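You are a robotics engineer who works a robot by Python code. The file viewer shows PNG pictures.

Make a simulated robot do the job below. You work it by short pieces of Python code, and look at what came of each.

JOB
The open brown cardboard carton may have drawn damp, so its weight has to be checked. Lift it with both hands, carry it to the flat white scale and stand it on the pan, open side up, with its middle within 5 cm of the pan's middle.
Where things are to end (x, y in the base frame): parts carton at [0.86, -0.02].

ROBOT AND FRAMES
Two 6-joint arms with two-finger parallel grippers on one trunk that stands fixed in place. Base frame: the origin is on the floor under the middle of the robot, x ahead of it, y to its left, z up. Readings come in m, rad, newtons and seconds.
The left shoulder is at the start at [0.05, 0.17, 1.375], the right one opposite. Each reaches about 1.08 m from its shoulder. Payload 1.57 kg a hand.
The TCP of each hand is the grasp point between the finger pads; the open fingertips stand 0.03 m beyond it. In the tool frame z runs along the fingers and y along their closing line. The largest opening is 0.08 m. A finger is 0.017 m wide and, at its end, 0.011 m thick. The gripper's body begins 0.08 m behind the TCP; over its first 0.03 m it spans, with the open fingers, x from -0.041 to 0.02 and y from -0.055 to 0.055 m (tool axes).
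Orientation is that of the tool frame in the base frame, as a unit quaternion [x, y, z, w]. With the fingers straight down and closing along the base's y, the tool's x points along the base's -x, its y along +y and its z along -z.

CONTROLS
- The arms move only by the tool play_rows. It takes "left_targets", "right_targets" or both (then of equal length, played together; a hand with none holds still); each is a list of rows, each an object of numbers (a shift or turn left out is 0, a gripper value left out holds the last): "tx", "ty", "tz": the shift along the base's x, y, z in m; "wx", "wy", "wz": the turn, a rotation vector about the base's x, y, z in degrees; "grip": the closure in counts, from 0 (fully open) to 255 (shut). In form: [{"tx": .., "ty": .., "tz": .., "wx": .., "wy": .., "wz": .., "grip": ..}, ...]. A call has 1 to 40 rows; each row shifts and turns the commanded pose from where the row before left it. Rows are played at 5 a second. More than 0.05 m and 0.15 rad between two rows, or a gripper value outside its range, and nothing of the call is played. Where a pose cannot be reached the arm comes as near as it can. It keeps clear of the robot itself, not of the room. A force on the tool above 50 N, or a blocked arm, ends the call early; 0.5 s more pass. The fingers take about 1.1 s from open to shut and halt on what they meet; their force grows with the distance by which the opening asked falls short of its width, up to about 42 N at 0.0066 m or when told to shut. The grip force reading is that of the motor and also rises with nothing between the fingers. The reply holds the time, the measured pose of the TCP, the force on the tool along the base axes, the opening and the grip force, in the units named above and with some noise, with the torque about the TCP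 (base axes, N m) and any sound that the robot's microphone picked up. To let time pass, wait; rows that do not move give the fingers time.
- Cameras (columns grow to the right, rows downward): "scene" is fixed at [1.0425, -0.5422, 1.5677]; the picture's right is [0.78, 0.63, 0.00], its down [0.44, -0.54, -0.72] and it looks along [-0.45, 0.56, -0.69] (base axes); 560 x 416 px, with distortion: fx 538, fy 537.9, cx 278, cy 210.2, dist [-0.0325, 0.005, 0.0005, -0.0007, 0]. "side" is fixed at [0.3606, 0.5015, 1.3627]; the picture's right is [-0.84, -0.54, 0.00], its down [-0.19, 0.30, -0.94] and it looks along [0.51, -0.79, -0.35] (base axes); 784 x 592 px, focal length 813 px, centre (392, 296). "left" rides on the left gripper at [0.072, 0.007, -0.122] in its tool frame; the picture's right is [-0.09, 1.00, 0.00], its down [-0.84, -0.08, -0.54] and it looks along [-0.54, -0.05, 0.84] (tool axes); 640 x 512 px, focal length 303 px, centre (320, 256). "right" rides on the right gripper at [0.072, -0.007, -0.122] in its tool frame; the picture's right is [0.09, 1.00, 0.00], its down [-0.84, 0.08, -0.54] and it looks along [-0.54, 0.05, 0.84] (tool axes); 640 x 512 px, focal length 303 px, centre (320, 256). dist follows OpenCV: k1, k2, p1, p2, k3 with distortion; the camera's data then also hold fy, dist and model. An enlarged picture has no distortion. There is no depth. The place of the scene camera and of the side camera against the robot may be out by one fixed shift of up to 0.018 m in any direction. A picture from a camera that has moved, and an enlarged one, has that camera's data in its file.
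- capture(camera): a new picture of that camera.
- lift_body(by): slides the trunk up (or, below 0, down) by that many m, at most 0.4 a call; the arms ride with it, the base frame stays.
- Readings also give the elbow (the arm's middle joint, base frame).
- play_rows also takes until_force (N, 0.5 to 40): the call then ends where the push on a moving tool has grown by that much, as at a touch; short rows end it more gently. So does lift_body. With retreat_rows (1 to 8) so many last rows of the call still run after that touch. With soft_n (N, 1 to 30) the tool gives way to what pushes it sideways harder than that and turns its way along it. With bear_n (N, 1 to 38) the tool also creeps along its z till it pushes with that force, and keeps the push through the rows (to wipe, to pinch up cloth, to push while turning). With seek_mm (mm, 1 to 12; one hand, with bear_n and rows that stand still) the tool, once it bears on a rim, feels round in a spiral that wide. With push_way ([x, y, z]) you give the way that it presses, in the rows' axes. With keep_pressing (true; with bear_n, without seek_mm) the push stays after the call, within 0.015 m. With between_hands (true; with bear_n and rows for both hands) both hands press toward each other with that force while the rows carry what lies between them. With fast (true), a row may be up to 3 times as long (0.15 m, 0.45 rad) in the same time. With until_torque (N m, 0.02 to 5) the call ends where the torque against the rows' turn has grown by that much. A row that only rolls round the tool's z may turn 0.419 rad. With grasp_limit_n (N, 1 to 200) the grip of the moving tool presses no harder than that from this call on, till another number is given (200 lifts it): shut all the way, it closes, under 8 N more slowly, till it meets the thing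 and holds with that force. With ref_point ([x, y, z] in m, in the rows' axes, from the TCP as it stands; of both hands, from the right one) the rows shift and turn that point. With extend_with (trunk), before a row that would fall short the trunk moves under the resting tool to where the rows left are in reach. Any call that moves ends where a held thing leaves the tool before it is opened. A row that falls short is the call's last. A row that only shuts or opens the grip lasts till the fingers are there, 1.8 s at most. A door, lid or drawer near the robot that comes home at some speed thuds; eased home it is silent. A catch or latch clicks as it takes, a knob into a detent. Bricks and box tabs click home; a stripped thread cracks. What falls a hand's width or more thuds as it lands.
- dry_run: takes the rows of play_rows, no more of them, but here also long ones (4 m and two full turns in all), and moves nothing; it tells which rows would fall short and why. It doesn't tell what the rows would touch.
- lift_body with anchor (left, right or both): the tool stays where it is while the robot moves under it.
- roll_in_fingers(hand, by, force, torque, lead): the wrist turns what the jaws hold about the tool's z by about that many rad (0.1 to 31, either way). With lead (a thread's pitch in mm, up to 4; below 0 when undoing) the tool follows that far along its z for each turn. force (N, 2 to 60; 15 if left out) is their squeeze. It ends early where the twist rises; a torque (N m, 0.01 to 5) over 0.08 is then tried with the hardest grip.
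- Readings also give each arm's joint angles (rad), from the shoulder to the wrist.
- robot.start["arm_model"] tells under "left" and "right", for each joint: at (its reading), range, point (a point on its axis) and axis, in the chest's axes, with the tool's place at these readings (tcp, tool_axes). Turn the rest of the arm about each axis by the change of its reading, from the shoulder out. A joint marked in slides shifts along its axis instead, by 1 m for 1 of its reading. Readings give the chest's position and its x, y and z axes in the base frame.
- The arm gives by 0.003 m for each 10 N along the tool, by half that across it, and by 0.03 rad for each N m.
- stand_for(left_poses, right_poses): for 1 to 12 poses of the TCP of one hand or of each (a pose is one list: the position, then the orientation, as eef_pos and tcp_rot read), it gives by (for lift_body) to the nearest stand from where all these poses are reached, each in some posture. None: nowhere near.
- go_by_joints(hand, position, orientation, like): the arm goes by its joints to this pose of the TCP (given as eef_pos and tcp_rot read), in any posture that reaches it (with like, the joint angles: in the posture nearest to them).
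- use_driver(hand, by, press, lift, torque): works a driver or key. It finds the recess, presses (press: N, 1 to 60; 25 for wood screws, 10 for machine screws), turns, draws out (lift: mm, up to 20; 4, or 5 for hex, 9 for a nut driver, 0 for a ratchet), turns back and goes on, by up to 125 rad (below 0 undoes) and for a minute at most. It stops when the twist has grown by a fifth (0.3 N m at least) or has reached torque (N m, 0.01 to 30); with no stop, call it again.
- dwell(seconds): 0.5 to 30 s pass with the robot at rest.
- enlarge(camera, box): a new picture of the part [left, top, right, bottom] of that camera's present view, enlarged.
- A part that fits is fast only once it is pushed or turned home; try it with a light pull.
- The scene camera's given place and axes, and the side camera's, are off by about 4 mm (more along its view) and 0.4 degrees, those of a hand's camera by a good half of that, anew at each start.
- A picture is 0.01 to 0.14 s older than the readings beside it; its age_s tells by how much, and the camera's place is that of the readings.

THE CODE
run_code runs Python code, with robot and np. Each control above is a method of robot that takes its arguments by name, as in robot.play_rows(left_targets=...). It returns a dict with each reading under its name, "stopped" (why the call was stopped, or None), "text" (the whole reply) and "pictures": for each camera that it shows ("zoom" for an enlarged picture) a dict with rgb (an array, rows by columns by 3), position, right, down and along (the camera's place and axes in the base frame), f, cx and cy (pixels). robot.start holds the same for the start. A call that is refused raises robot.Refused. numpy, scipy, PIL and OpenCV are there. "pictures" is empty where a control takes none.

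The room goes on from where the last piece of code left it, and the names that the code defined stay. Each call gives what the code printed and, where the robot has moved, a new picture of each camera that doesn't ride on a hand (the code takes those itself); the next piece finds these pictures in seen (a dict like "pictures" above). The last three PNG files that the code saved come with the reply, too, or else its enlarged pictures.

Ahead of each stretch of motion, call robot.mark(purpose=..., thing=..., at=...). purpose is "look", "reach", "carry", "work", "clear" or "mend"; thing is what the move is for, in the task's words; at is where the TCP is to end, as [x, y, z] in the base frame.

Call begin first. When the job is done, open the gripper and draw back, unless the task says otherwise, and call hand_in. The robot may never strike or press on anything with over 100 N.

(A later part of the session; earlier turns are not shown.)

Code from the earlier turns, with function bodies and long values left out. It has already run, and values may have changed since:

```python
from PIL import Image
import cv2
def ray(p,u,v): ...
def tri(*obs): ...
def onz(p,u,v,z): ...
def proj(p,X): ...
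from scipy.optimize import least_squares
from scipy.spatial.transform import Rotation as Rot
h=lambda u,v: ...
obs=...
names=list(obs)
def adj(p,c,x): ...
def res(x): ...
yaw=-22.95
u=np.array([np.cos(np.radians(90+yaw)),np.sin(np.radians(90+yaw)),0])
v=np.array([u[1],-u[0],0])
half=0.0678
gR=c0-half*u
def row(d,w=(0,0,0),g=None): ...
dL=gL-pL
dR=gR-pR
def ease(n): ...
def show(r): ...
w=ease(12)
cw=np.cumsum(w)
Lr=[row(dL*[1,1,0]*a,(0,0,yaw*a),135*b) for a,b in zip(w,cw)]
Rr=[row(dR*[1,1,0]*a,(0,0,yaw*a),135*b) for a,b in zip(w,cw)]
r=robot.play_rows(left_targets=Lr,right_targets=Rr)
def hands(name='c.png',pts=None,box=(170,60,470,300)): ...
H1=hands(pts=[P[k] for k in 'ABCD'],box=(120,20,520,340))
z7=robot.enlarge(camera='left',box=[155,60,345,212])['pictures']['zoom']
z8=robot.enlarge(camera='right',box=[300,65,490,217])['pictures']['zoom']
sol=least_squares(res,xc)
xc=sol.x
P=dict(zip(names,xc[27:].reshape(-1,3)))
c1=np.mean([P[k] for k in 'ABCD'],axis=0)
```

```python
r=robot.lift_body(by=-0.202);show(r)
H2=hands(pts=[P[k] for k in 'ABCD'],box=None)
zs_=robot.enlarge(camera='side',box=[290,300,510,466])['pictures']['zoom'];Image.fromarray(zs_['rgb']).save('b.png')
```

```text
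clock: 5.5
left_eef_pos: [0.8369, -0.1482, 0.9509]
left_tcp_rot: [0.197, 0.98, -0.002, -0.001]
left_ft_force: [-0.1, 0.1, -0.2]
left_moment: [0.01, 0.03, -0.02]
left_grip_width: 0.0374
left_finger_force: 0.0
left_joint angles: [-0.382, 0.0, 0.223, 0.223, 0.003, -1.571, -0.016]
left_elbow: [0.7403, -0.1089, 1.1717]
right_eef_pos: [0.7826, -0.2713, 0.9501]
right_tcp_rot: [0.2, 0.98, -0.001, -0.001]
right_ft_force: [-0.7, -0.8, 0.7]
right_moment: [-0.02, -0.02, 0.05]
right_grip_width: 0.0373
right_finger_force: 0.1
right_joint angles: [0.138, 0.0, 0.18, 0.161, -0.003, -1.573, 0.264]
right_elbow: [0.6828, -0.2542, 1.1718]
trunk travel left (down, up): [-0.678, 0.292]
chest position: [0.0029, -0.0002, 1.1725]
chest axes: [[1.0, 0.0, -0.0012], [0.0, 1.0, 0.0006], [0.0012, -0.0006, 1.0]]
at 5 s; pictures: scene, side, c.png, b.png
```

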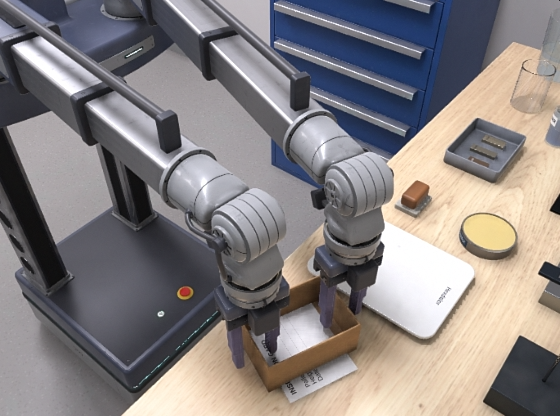

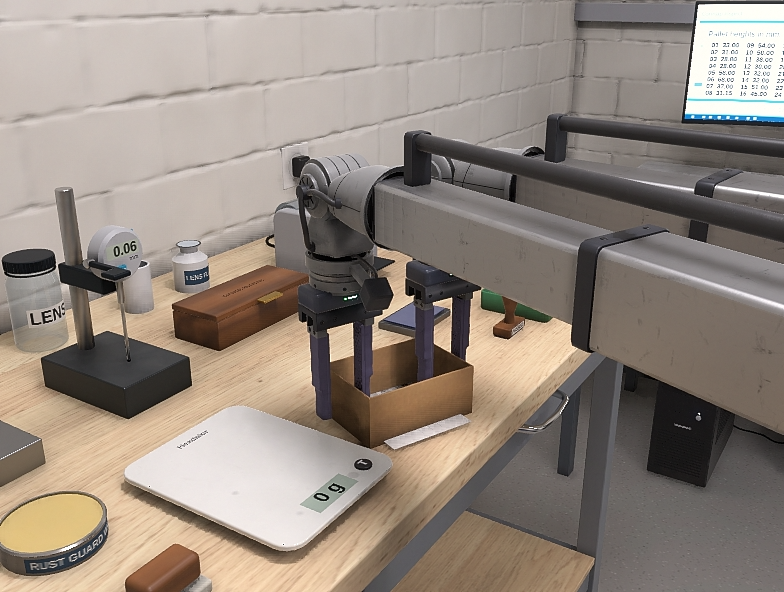

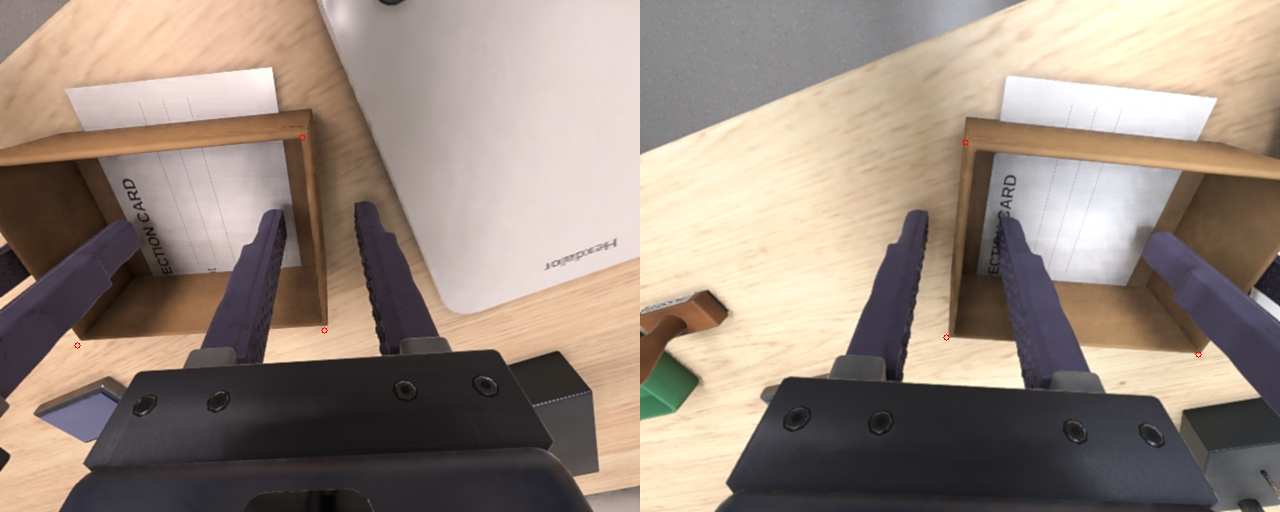

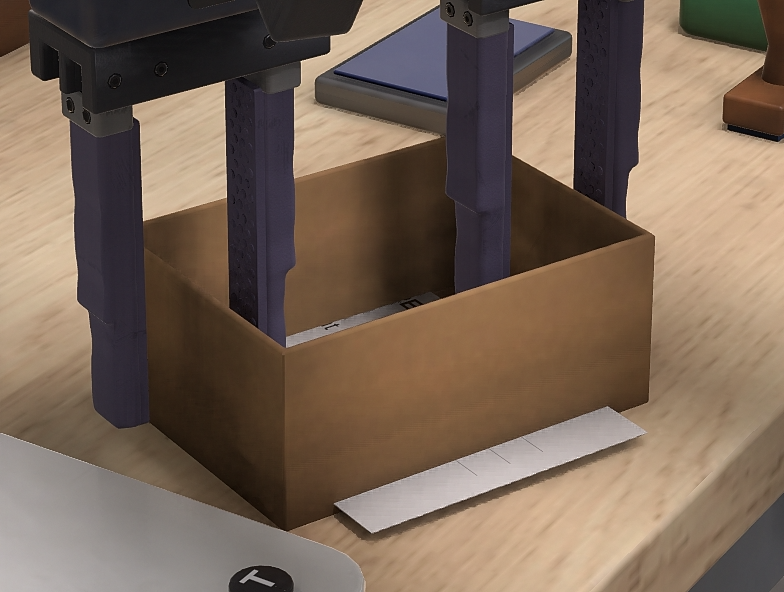

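```python
g=[row(-0.0006*u,g=180),row(-0.0006*u,g=220),row([0,0,0],g=255),row([0,0,0]),row([0,0,0])]
r=robot.play_rows(left_targets=g,right_targets=g,grasp_limit_n=20);show(r)
H3=hands(box=None)
```

```text
clock: 8.8
left_eef_pos: [0.8345, -0.1485, 0.951]
left_tcp_rot: [0.198, 0.98, 0.001, 0.0]
left_ft_force: [1.2, 2.5, 0.3]
left_mean force: [0.59, 2.42, 0.05]
left_moment: [-0.03, 0.04, -0.02]
left_grip_width: 0.0023
left_finger_force: 21.2
left_joint angles: [-0.386, 0.0, 0.223, 0.223, -0.002, -1.571, -0.014]
left_elbow: [0.7428, -0.1147, 1.1745]
right_eef_pos: [0.7819, -0.2739, 0.9518]
right_tcp_rot: [0.199, 0.98, 0.0, 0.0]
right_ft_force: [-0.8, -2.4, 0.5]
right_mean force: [-0.88, -2.27, 0.19]
right_moment: [-0.02, 0.03, -0.02]
right_grip_width: 0.0022
right_finger_force: 21.8
right_joint angles: [0.141, 0.0, 0.178, 0.159, 0.0, -1.569, 0.262]
right_elbow: [0.6828, -0.2569, 1.1702]
left joints allow a turn about the tool's z of: [2.967, -2.967]
right joints allow a turn about the tool's z of: [2.618, -3.142]
trunk travel left (down, up): [-0.678, 0.292]
chest position: [0.0013, 0.0002, 1.172]
chest axes: [[1.0, 0.0, -0.001], [0.0, 1.0, 0.0006], [0.001, -0.0006, 1.0]]
at 9 s; pictures: scene, side, c.png
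```

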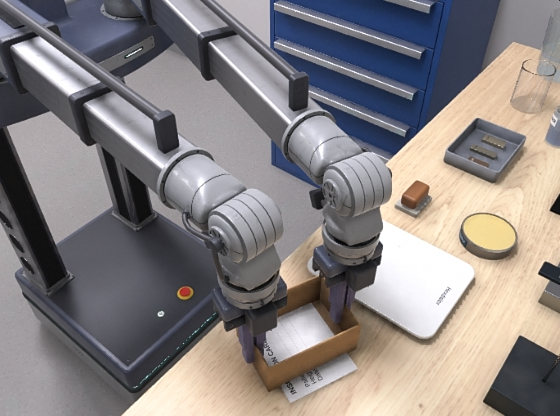

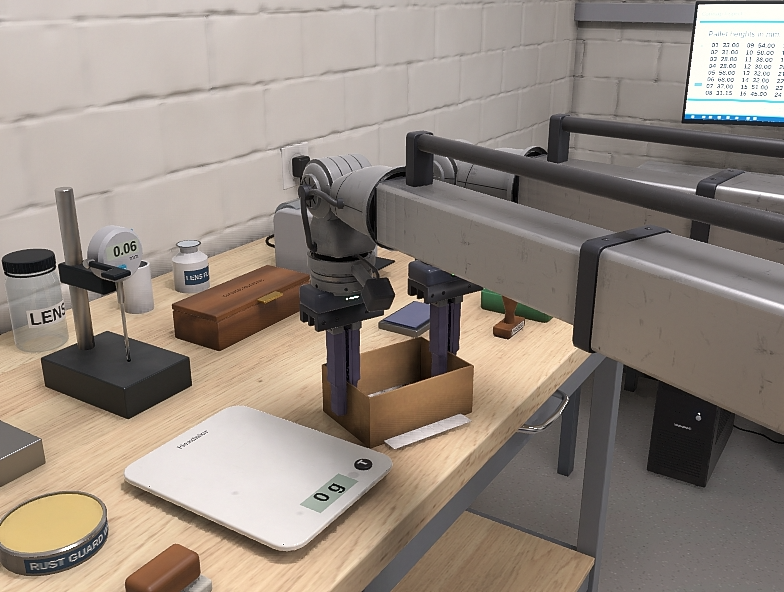

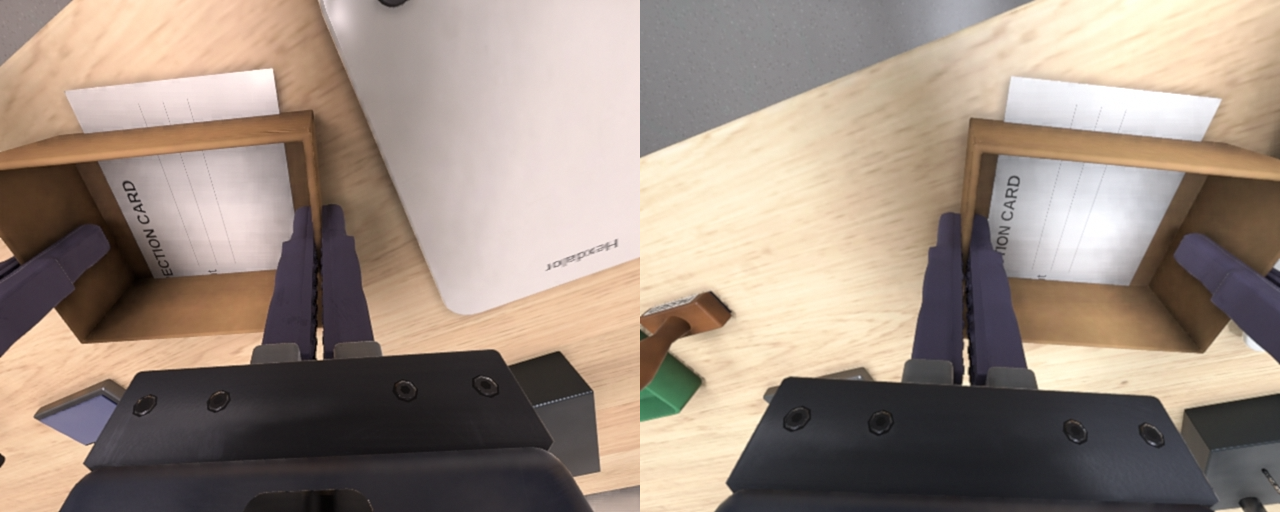

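```python
mid=(np.array(r['left_eef_pos'])+np.array(r['right_eef_pos']))/2
T=np.array([0.86-mid[0],-0.02-mid[1],0])
robot.mark(purpose='carry',thing='open brown cardboard carton',at=[float(a) for a in np.array(r['right_eef_pos'])+T+[0,0,0.018]])
r=robot.lift_body(by=0.07);show(r)
H3=hands(box=None)
zs_=robot.enlarge(camera='side',box=[270,270,550,481])['pictures']['zoom'];Image.fromarray(zs_['rgb']).save('b.png')
rows=[row(T*a) for a in ease(12)]
print(T,robot.dry_run(left_targets=rows,right_targets=rows)['text'])
```

```text
clock: 10.2
left_eef_pos: [0.8365, -0.1482, 1.0207]
left_tcp_rot: [0.197, 0.98, 0.001, 0.0]
left_ft_force: [0.4, 2.2, -0.2]
left_moment: [-0.05, 0.04, 0.0]
left_grip_width: 0.0023
left_finger_force: 21.1
left_joint angles: [-0.386, 0.0, 0.223, 0.223, -0.002, -1.571, -0.014]
left_elbow: [0.741, -0.1092, 1.2434]
right_eef_pos: [0.7823, -0.2742, 1.0215]
right_tcp_rot: [0.199, 0.98, 0.0, 0.0]
right_ft_force: [-0.4, -3.2, -0.6]
right_moment: [-0.03, 0.0, 0.05]
right_grip_width: 0.0022
right_finger_force: 21.9
right_joint angles: [0.141, 0.0, 0.178, 0.159, 0.0, -1.569, 0.26]
right_elbow: [0.6814, -0.2594, 1.2432]
trunk travel left (down, up): [-0.748, 0.222]
chest position: [0.002, -0.0005, 1.2425]
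chest axes: [[1.0, 0.0, -0.0011], [0.0, 1.0, 0.0006], [0.0011, -0.0006, 1.0]]
[0.0518 0.1912 0.    ] every row is in reach
at 10 s; pictures: scene, side, c.png, b.png
```

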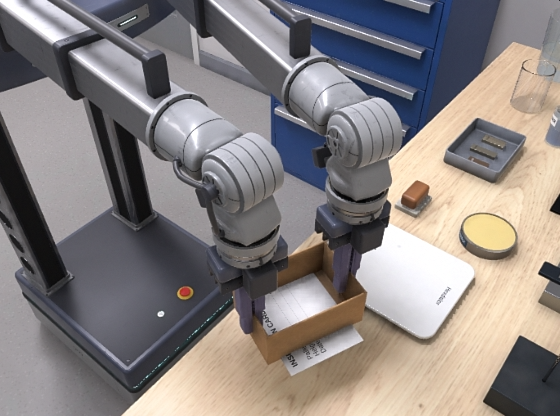

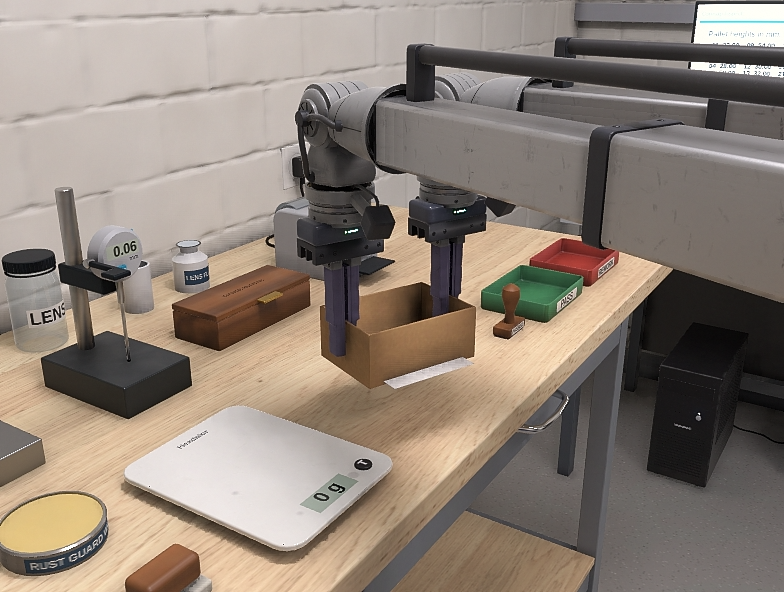

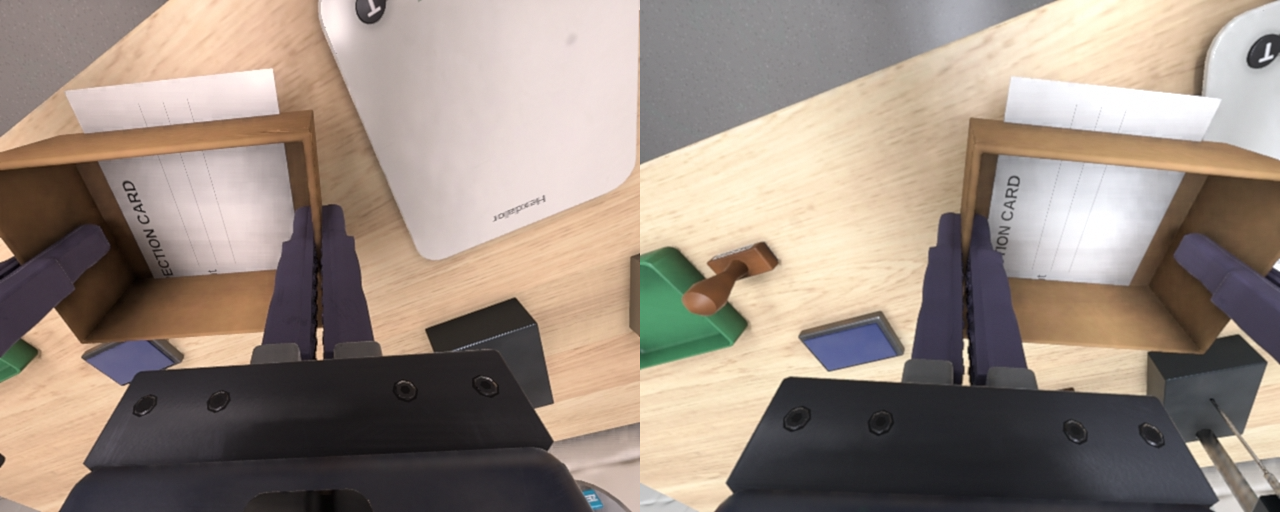

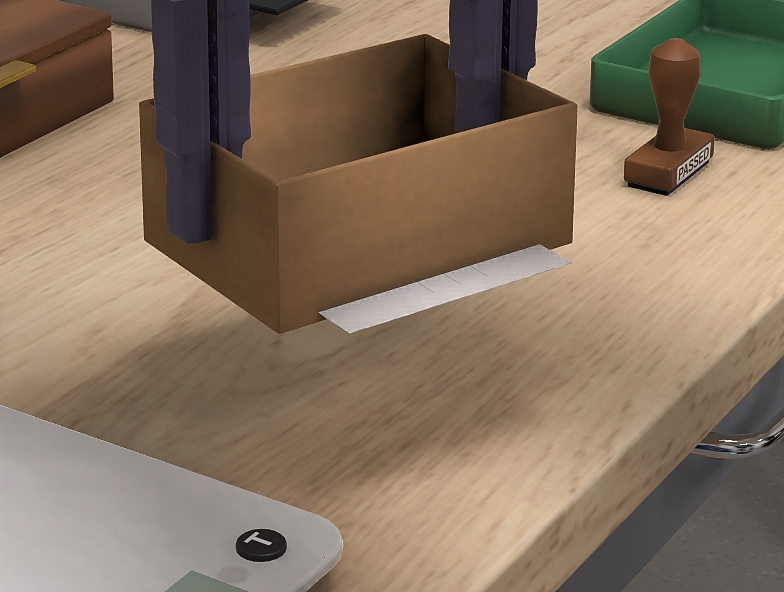

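```python
w=ease(14);cw=np.r_[0,np.cumsum(w)];ang=23.0
def path(sign):
    pts=[T*b+Rot.from_euler('z',ang*b,degrees=True).apply(sign*half*u) for b in cw]
    return [row(pts[i+1]-pts[i],(0,0,ang*w[i])) for i in range(len(w))]
Lr,Rr=path(1),path(-1)
t=robot.dry_run(left_targets=Lr,right_targets=Rr)['text'];print(t)
if t.startswith('every row'):
    r=robot.play_rows(left_targets=Lr,right_targets=Rr);show(r)
    H4=hands(box=None)
```

```text
every row is in reach
clock: 13.3
left_eef_pos: [0.8615, 0.0496, 1.0203]
left_tcp_rot: [0.001, 1.0, 0.0, -0.003]
left_ft_force: [-0.5, 2.5, -0.3]
left_moment: [-0.01, 0.0, 0.01]
left_grip_width: 0.0023
left_finger_force: 21.4
left_joint angles: [-0.148, 0.0, 0.209, 0.209, 0.0, -1.576, 0.148]
left_elbow: [0.7649, 0.063, 1.2453]
right_eef_pos: [0.8608, -0.0885, 1.0201]
right_tcp_rot: [-0.001, 1.0, -0.001, -0.003]
right_ft_force: [-0.4, -2.7, -0.3]
right_moment: [0.03, 0.06, 0.0]
right_grip_width: 0.0022
right_finger_force: 22.1
right_joint angles: [-0.101, 0.0, 0.216, 0.199, 0.0, -1.574, 0.101]
right_elbow: [0.7608, -0.0976, 1.2414]
left joints allow a turn about the tool's z of: [3.142, -2.793]
right joints allow a turn about the tool's z of: [2.793, -2.967]
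trunk travel left (down, up): [-0.748, 0.222]
chest position: [0.0022, 0.0001, 1.2417]
chest axes: [[1.0, 0.0, -0.0012], [0.0, 1.0, 0.0], [0.0012, 0.0, 1.0]]
at 13 s; pictures: scene, side, c.png
```

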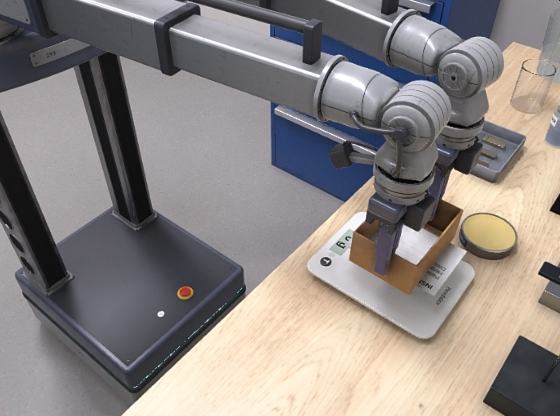

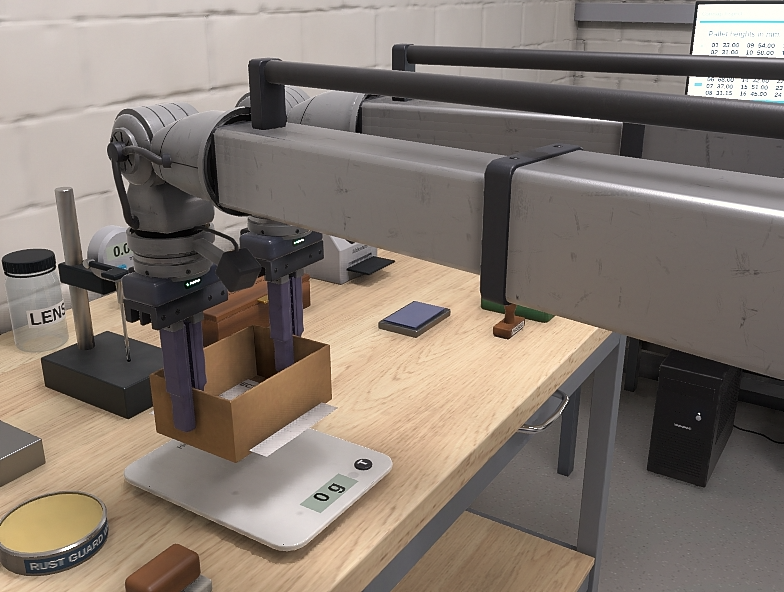

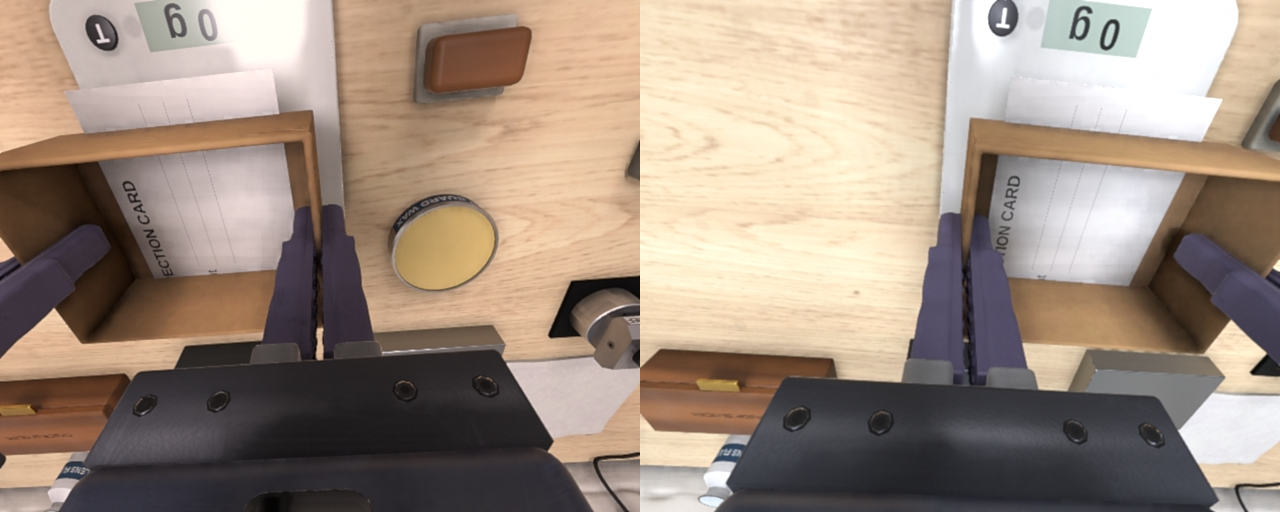

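```python
r=robot.lift_body(by=-0.0525,until_force=2.5);show(r)
H4=hands(box=None)
zs_=robot.enlarge(camera='side',box=[115,340,405,559])['pictures']['zoom'];Image.fromarray(zs_['rgb']).save('b.png')
```

```text
clock: 17.4
left_eef_pos: [0.8608, 0.0494, 0.9691]
left_tcp_rot: [0.0, 1.0, 0.001, -0.001]
left_ft_force: [0.6, 1.2, -0.3]
left_moment: [-0.02, -0.1, -0.01]
left_grip_width: 0.0023
left_finger_force: 21.8
left_joint angles: [-0.147, 0.0, 0.209, 0.209, 0.0, -1.573, 0.147]
left_elbow: [0.7636, 0.0621, 1.1916]
right_eef_pos: [0.8595, -0.0869, 0.9685]
right_tcp_rot: [0.0, 1.0, 0.0, -0.001]
right_ft_force: [0.2, -2.6, 3.2]
right_moment: [0.02, -0.1, -0.06]
right_grip_width: 0.0022
right_finger_force: 21.7
right_joint angles: [-0.103, 0.0, 0.216, 0.199, 0.0, -1.571, 0.101]
right_elbow: [0.7595, -0.0982, 1.1921]
trunk travel left (down, up): [-0.696, 0.274]
chest position: [0.0017, 0.0011, 1.1904]
chest axes: [[1.0, -0.0001, -0.0008], [0.0001, 1.0, 0.0002], [0.0008, -0.0002, 1.0]]
stopped: the force on the tool changed by as much as was asked; the commanded pose is now the measured one
at 17 s; pictures: scene, side, c.png, b.png
```

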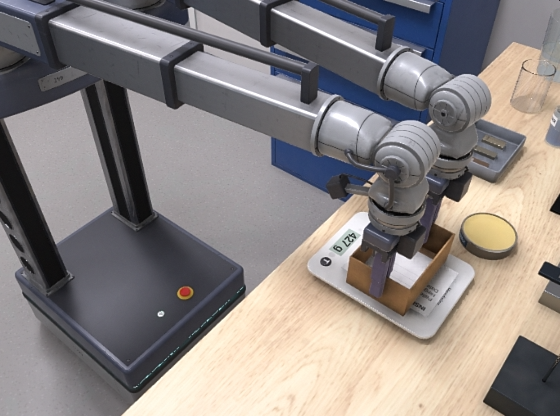

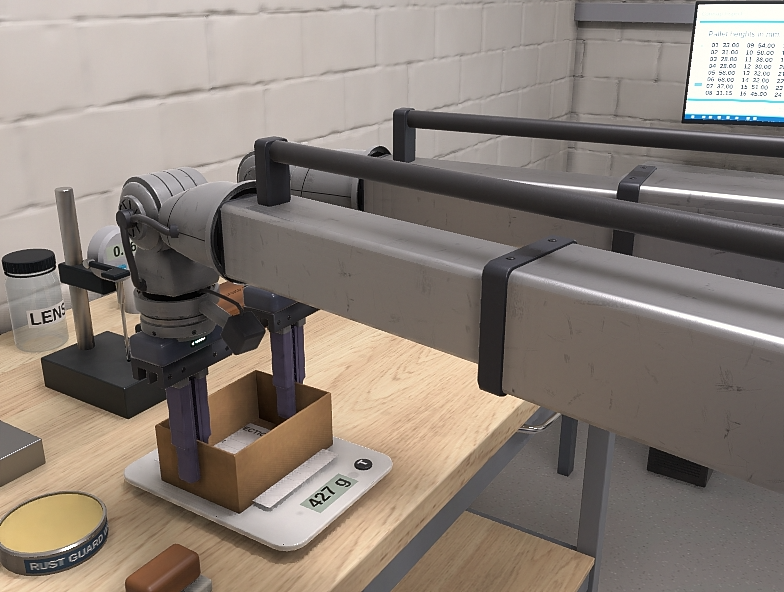

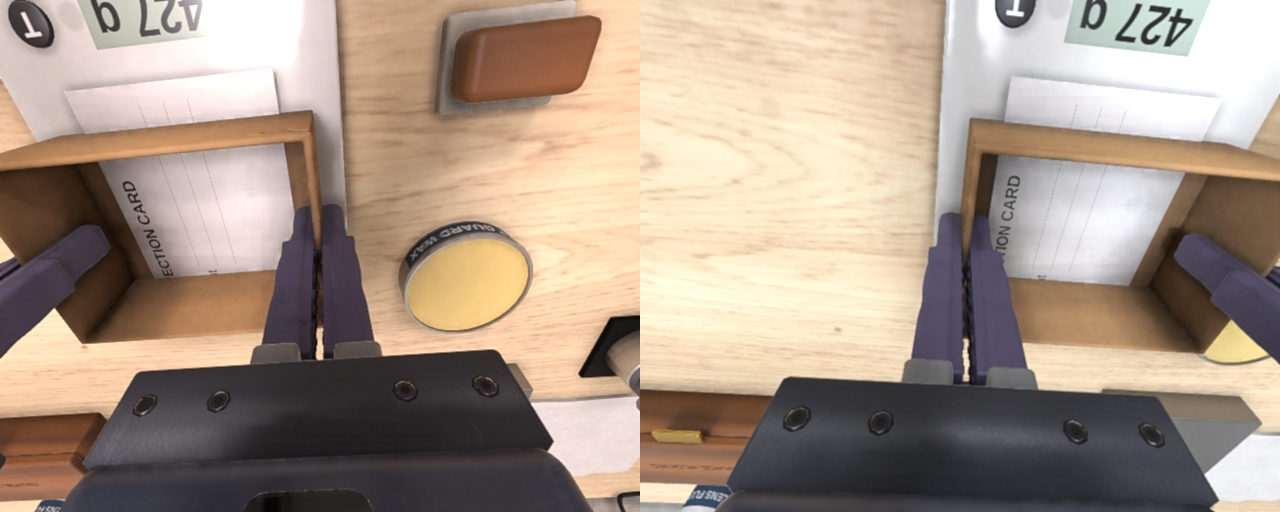

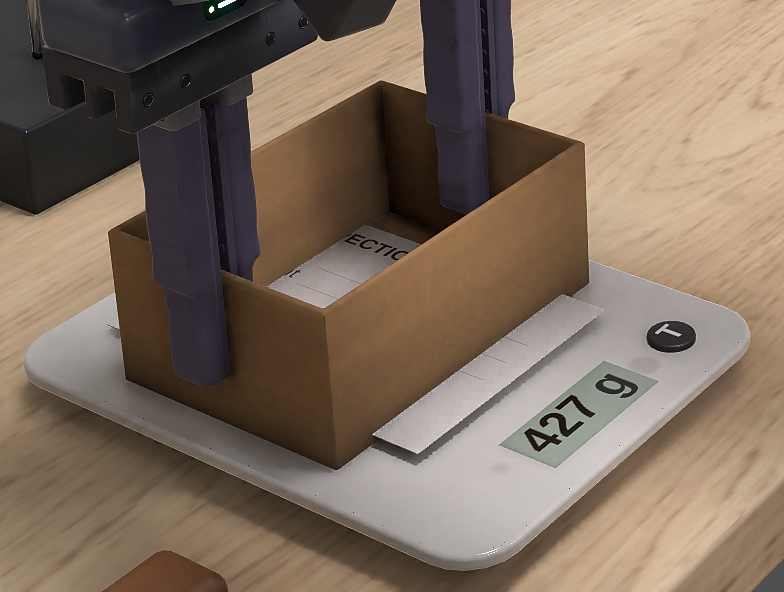

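```python
robot.mark(purpose='clear',thing='open brown cardboard carton',at=[0.86,-0.087,1.13])
g=[row([0,0,0],g=125)]
r=robot.play_rows(left_targets=g,right_targets=g);print(r['left_grip_width'],r['right_grip_width'],r['stopped'])
if min(r['left_grip_width'],r['right_grip_width'])>0.03:
    r=robot.lift_body(by=0.16);show(r)
za=robot.enlarge(camera='side',box=[115,340,405,559])['pictures']['zoom'];Image.fromarray(za['rgb']).save('b.png')
zb=robot.enlarge(camera='scene',box=[295,200,485,345])['pictures']['zoom'];Image.fromarray(zb['rgb']).save('a.png')
H5=hands(box=None)
```

```text
0.0405 0.0404 None
clock: 21.6
left_eef_pos: [0.8608, 0.0497, 1.1283]
left_tcp_rot: [0.001, 1.0, 0.001, -0.001]
left_ft_force: [-0.1, 0.4, 0.5]
left_moment: [0.03, 0.04, 0.01]
left_grip_width: 0.0405
left_finger_force: 0.1
left_joint angles: [-0.148, 0.0, 0.209, 0.209, 0.0, -1.573, 0.147]
left_elbow: [0.7621, 0.0655, 1.3503]
right_eef_pos: [0.8605, -0.0868, 1.1285]
right_tcp_rot: [0.0, 1.0, 0.0, -0.001]
right_ft_force: [-0.9, 0.3, 0.3]
right_moment: [-0.01, -0.02, 0.01]
right_grip_width: 0.0404
right_finger_force: 0.0
right_joint angles: [-0.103, 0.0, 0.216, 0.199, 0.0, -1.571, 0.101]
right_elbow: [0.7589, -0.0983, 1.3509]
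trunk travel left (down, up): [-0.856, 0.114]
chest position: [0.0024, -0.0001, 1.3493]
chest axes: [[1.0, 0.0, -0.0012], [0.0, 1.0, 0.0001], [0.0012, -0.0001, 1.0]]
at 22 s; pictures: scene, side, b.png, a.png, c.png
```

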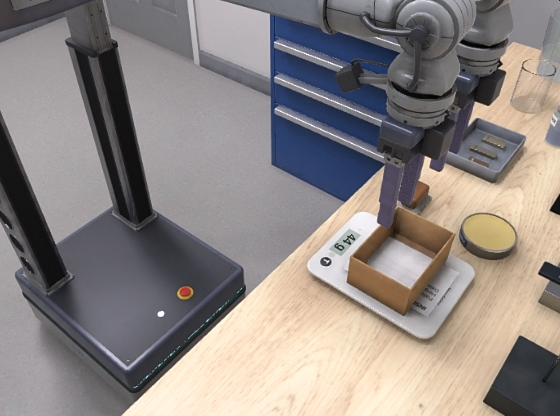

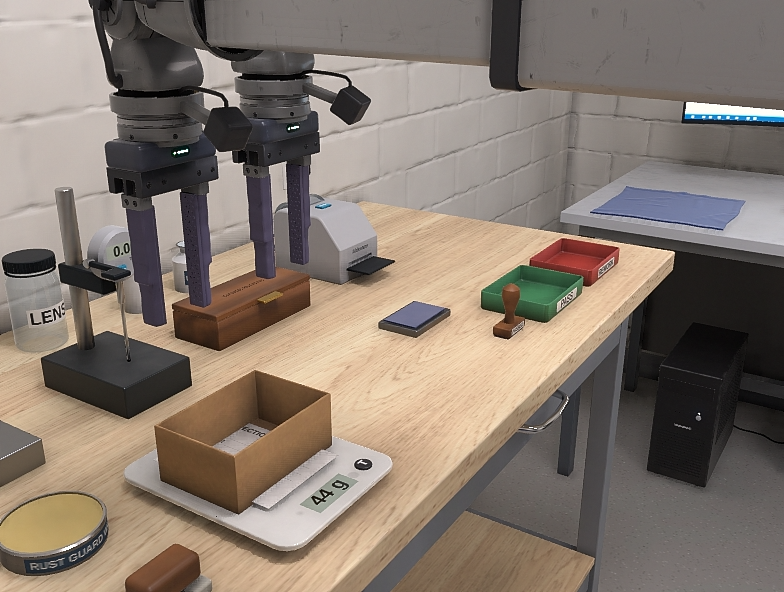

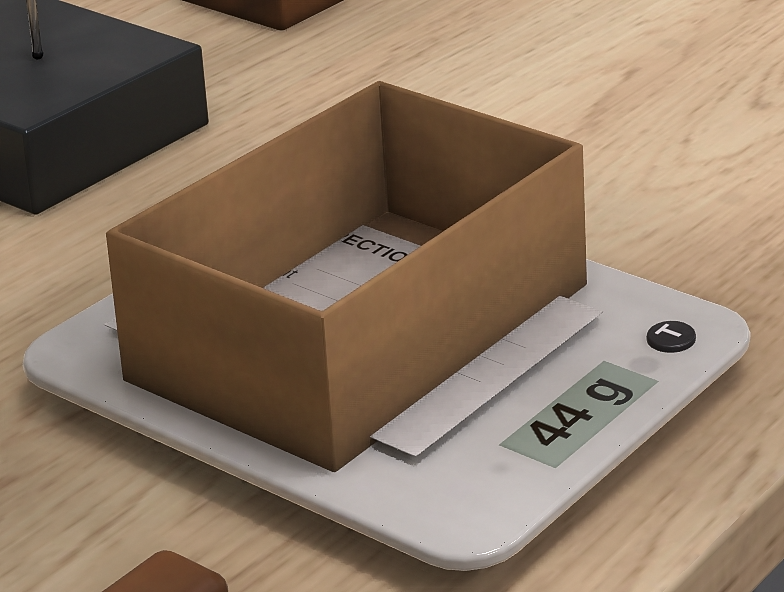

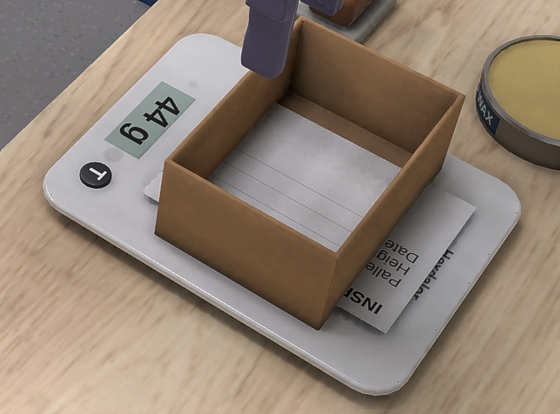

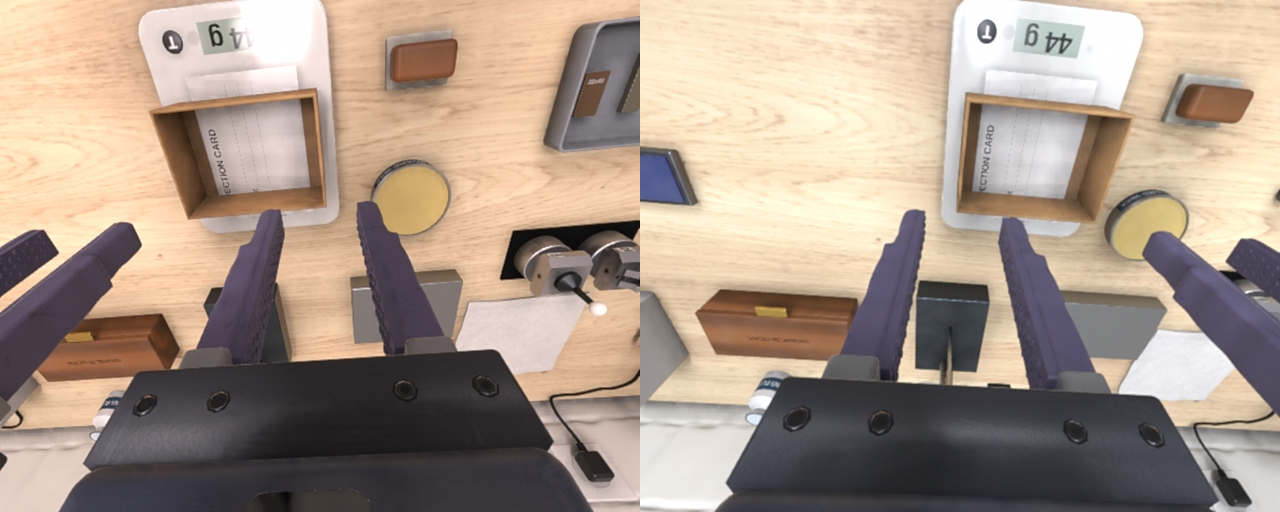

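```python
qa,qb=adj(za,'side',xc),adj(zb,'scene',xc)
C=[tri((qb,*a),(qa,*b))[0] for a,b in [((165,159),(583,144)),((301,16),(324,316)),((465,96),(106,233)),((335,259),(380,81))]]
print(np.array(C),np.mean(C,axis=0))
```

```text
[[ 0.8118 -0.09    0.9768]
 [ 0.813   0.048   0.9758]
 [ 0.9124  0.0479  0.9756]
 [ 0.911  -0.0919  0.976 ]] [ 0.8621 -0.0215  0.9761]
at 22 s; pictures: none, as the robot has not moved
```

Request:
hand_in()

```text
Handed in.
```

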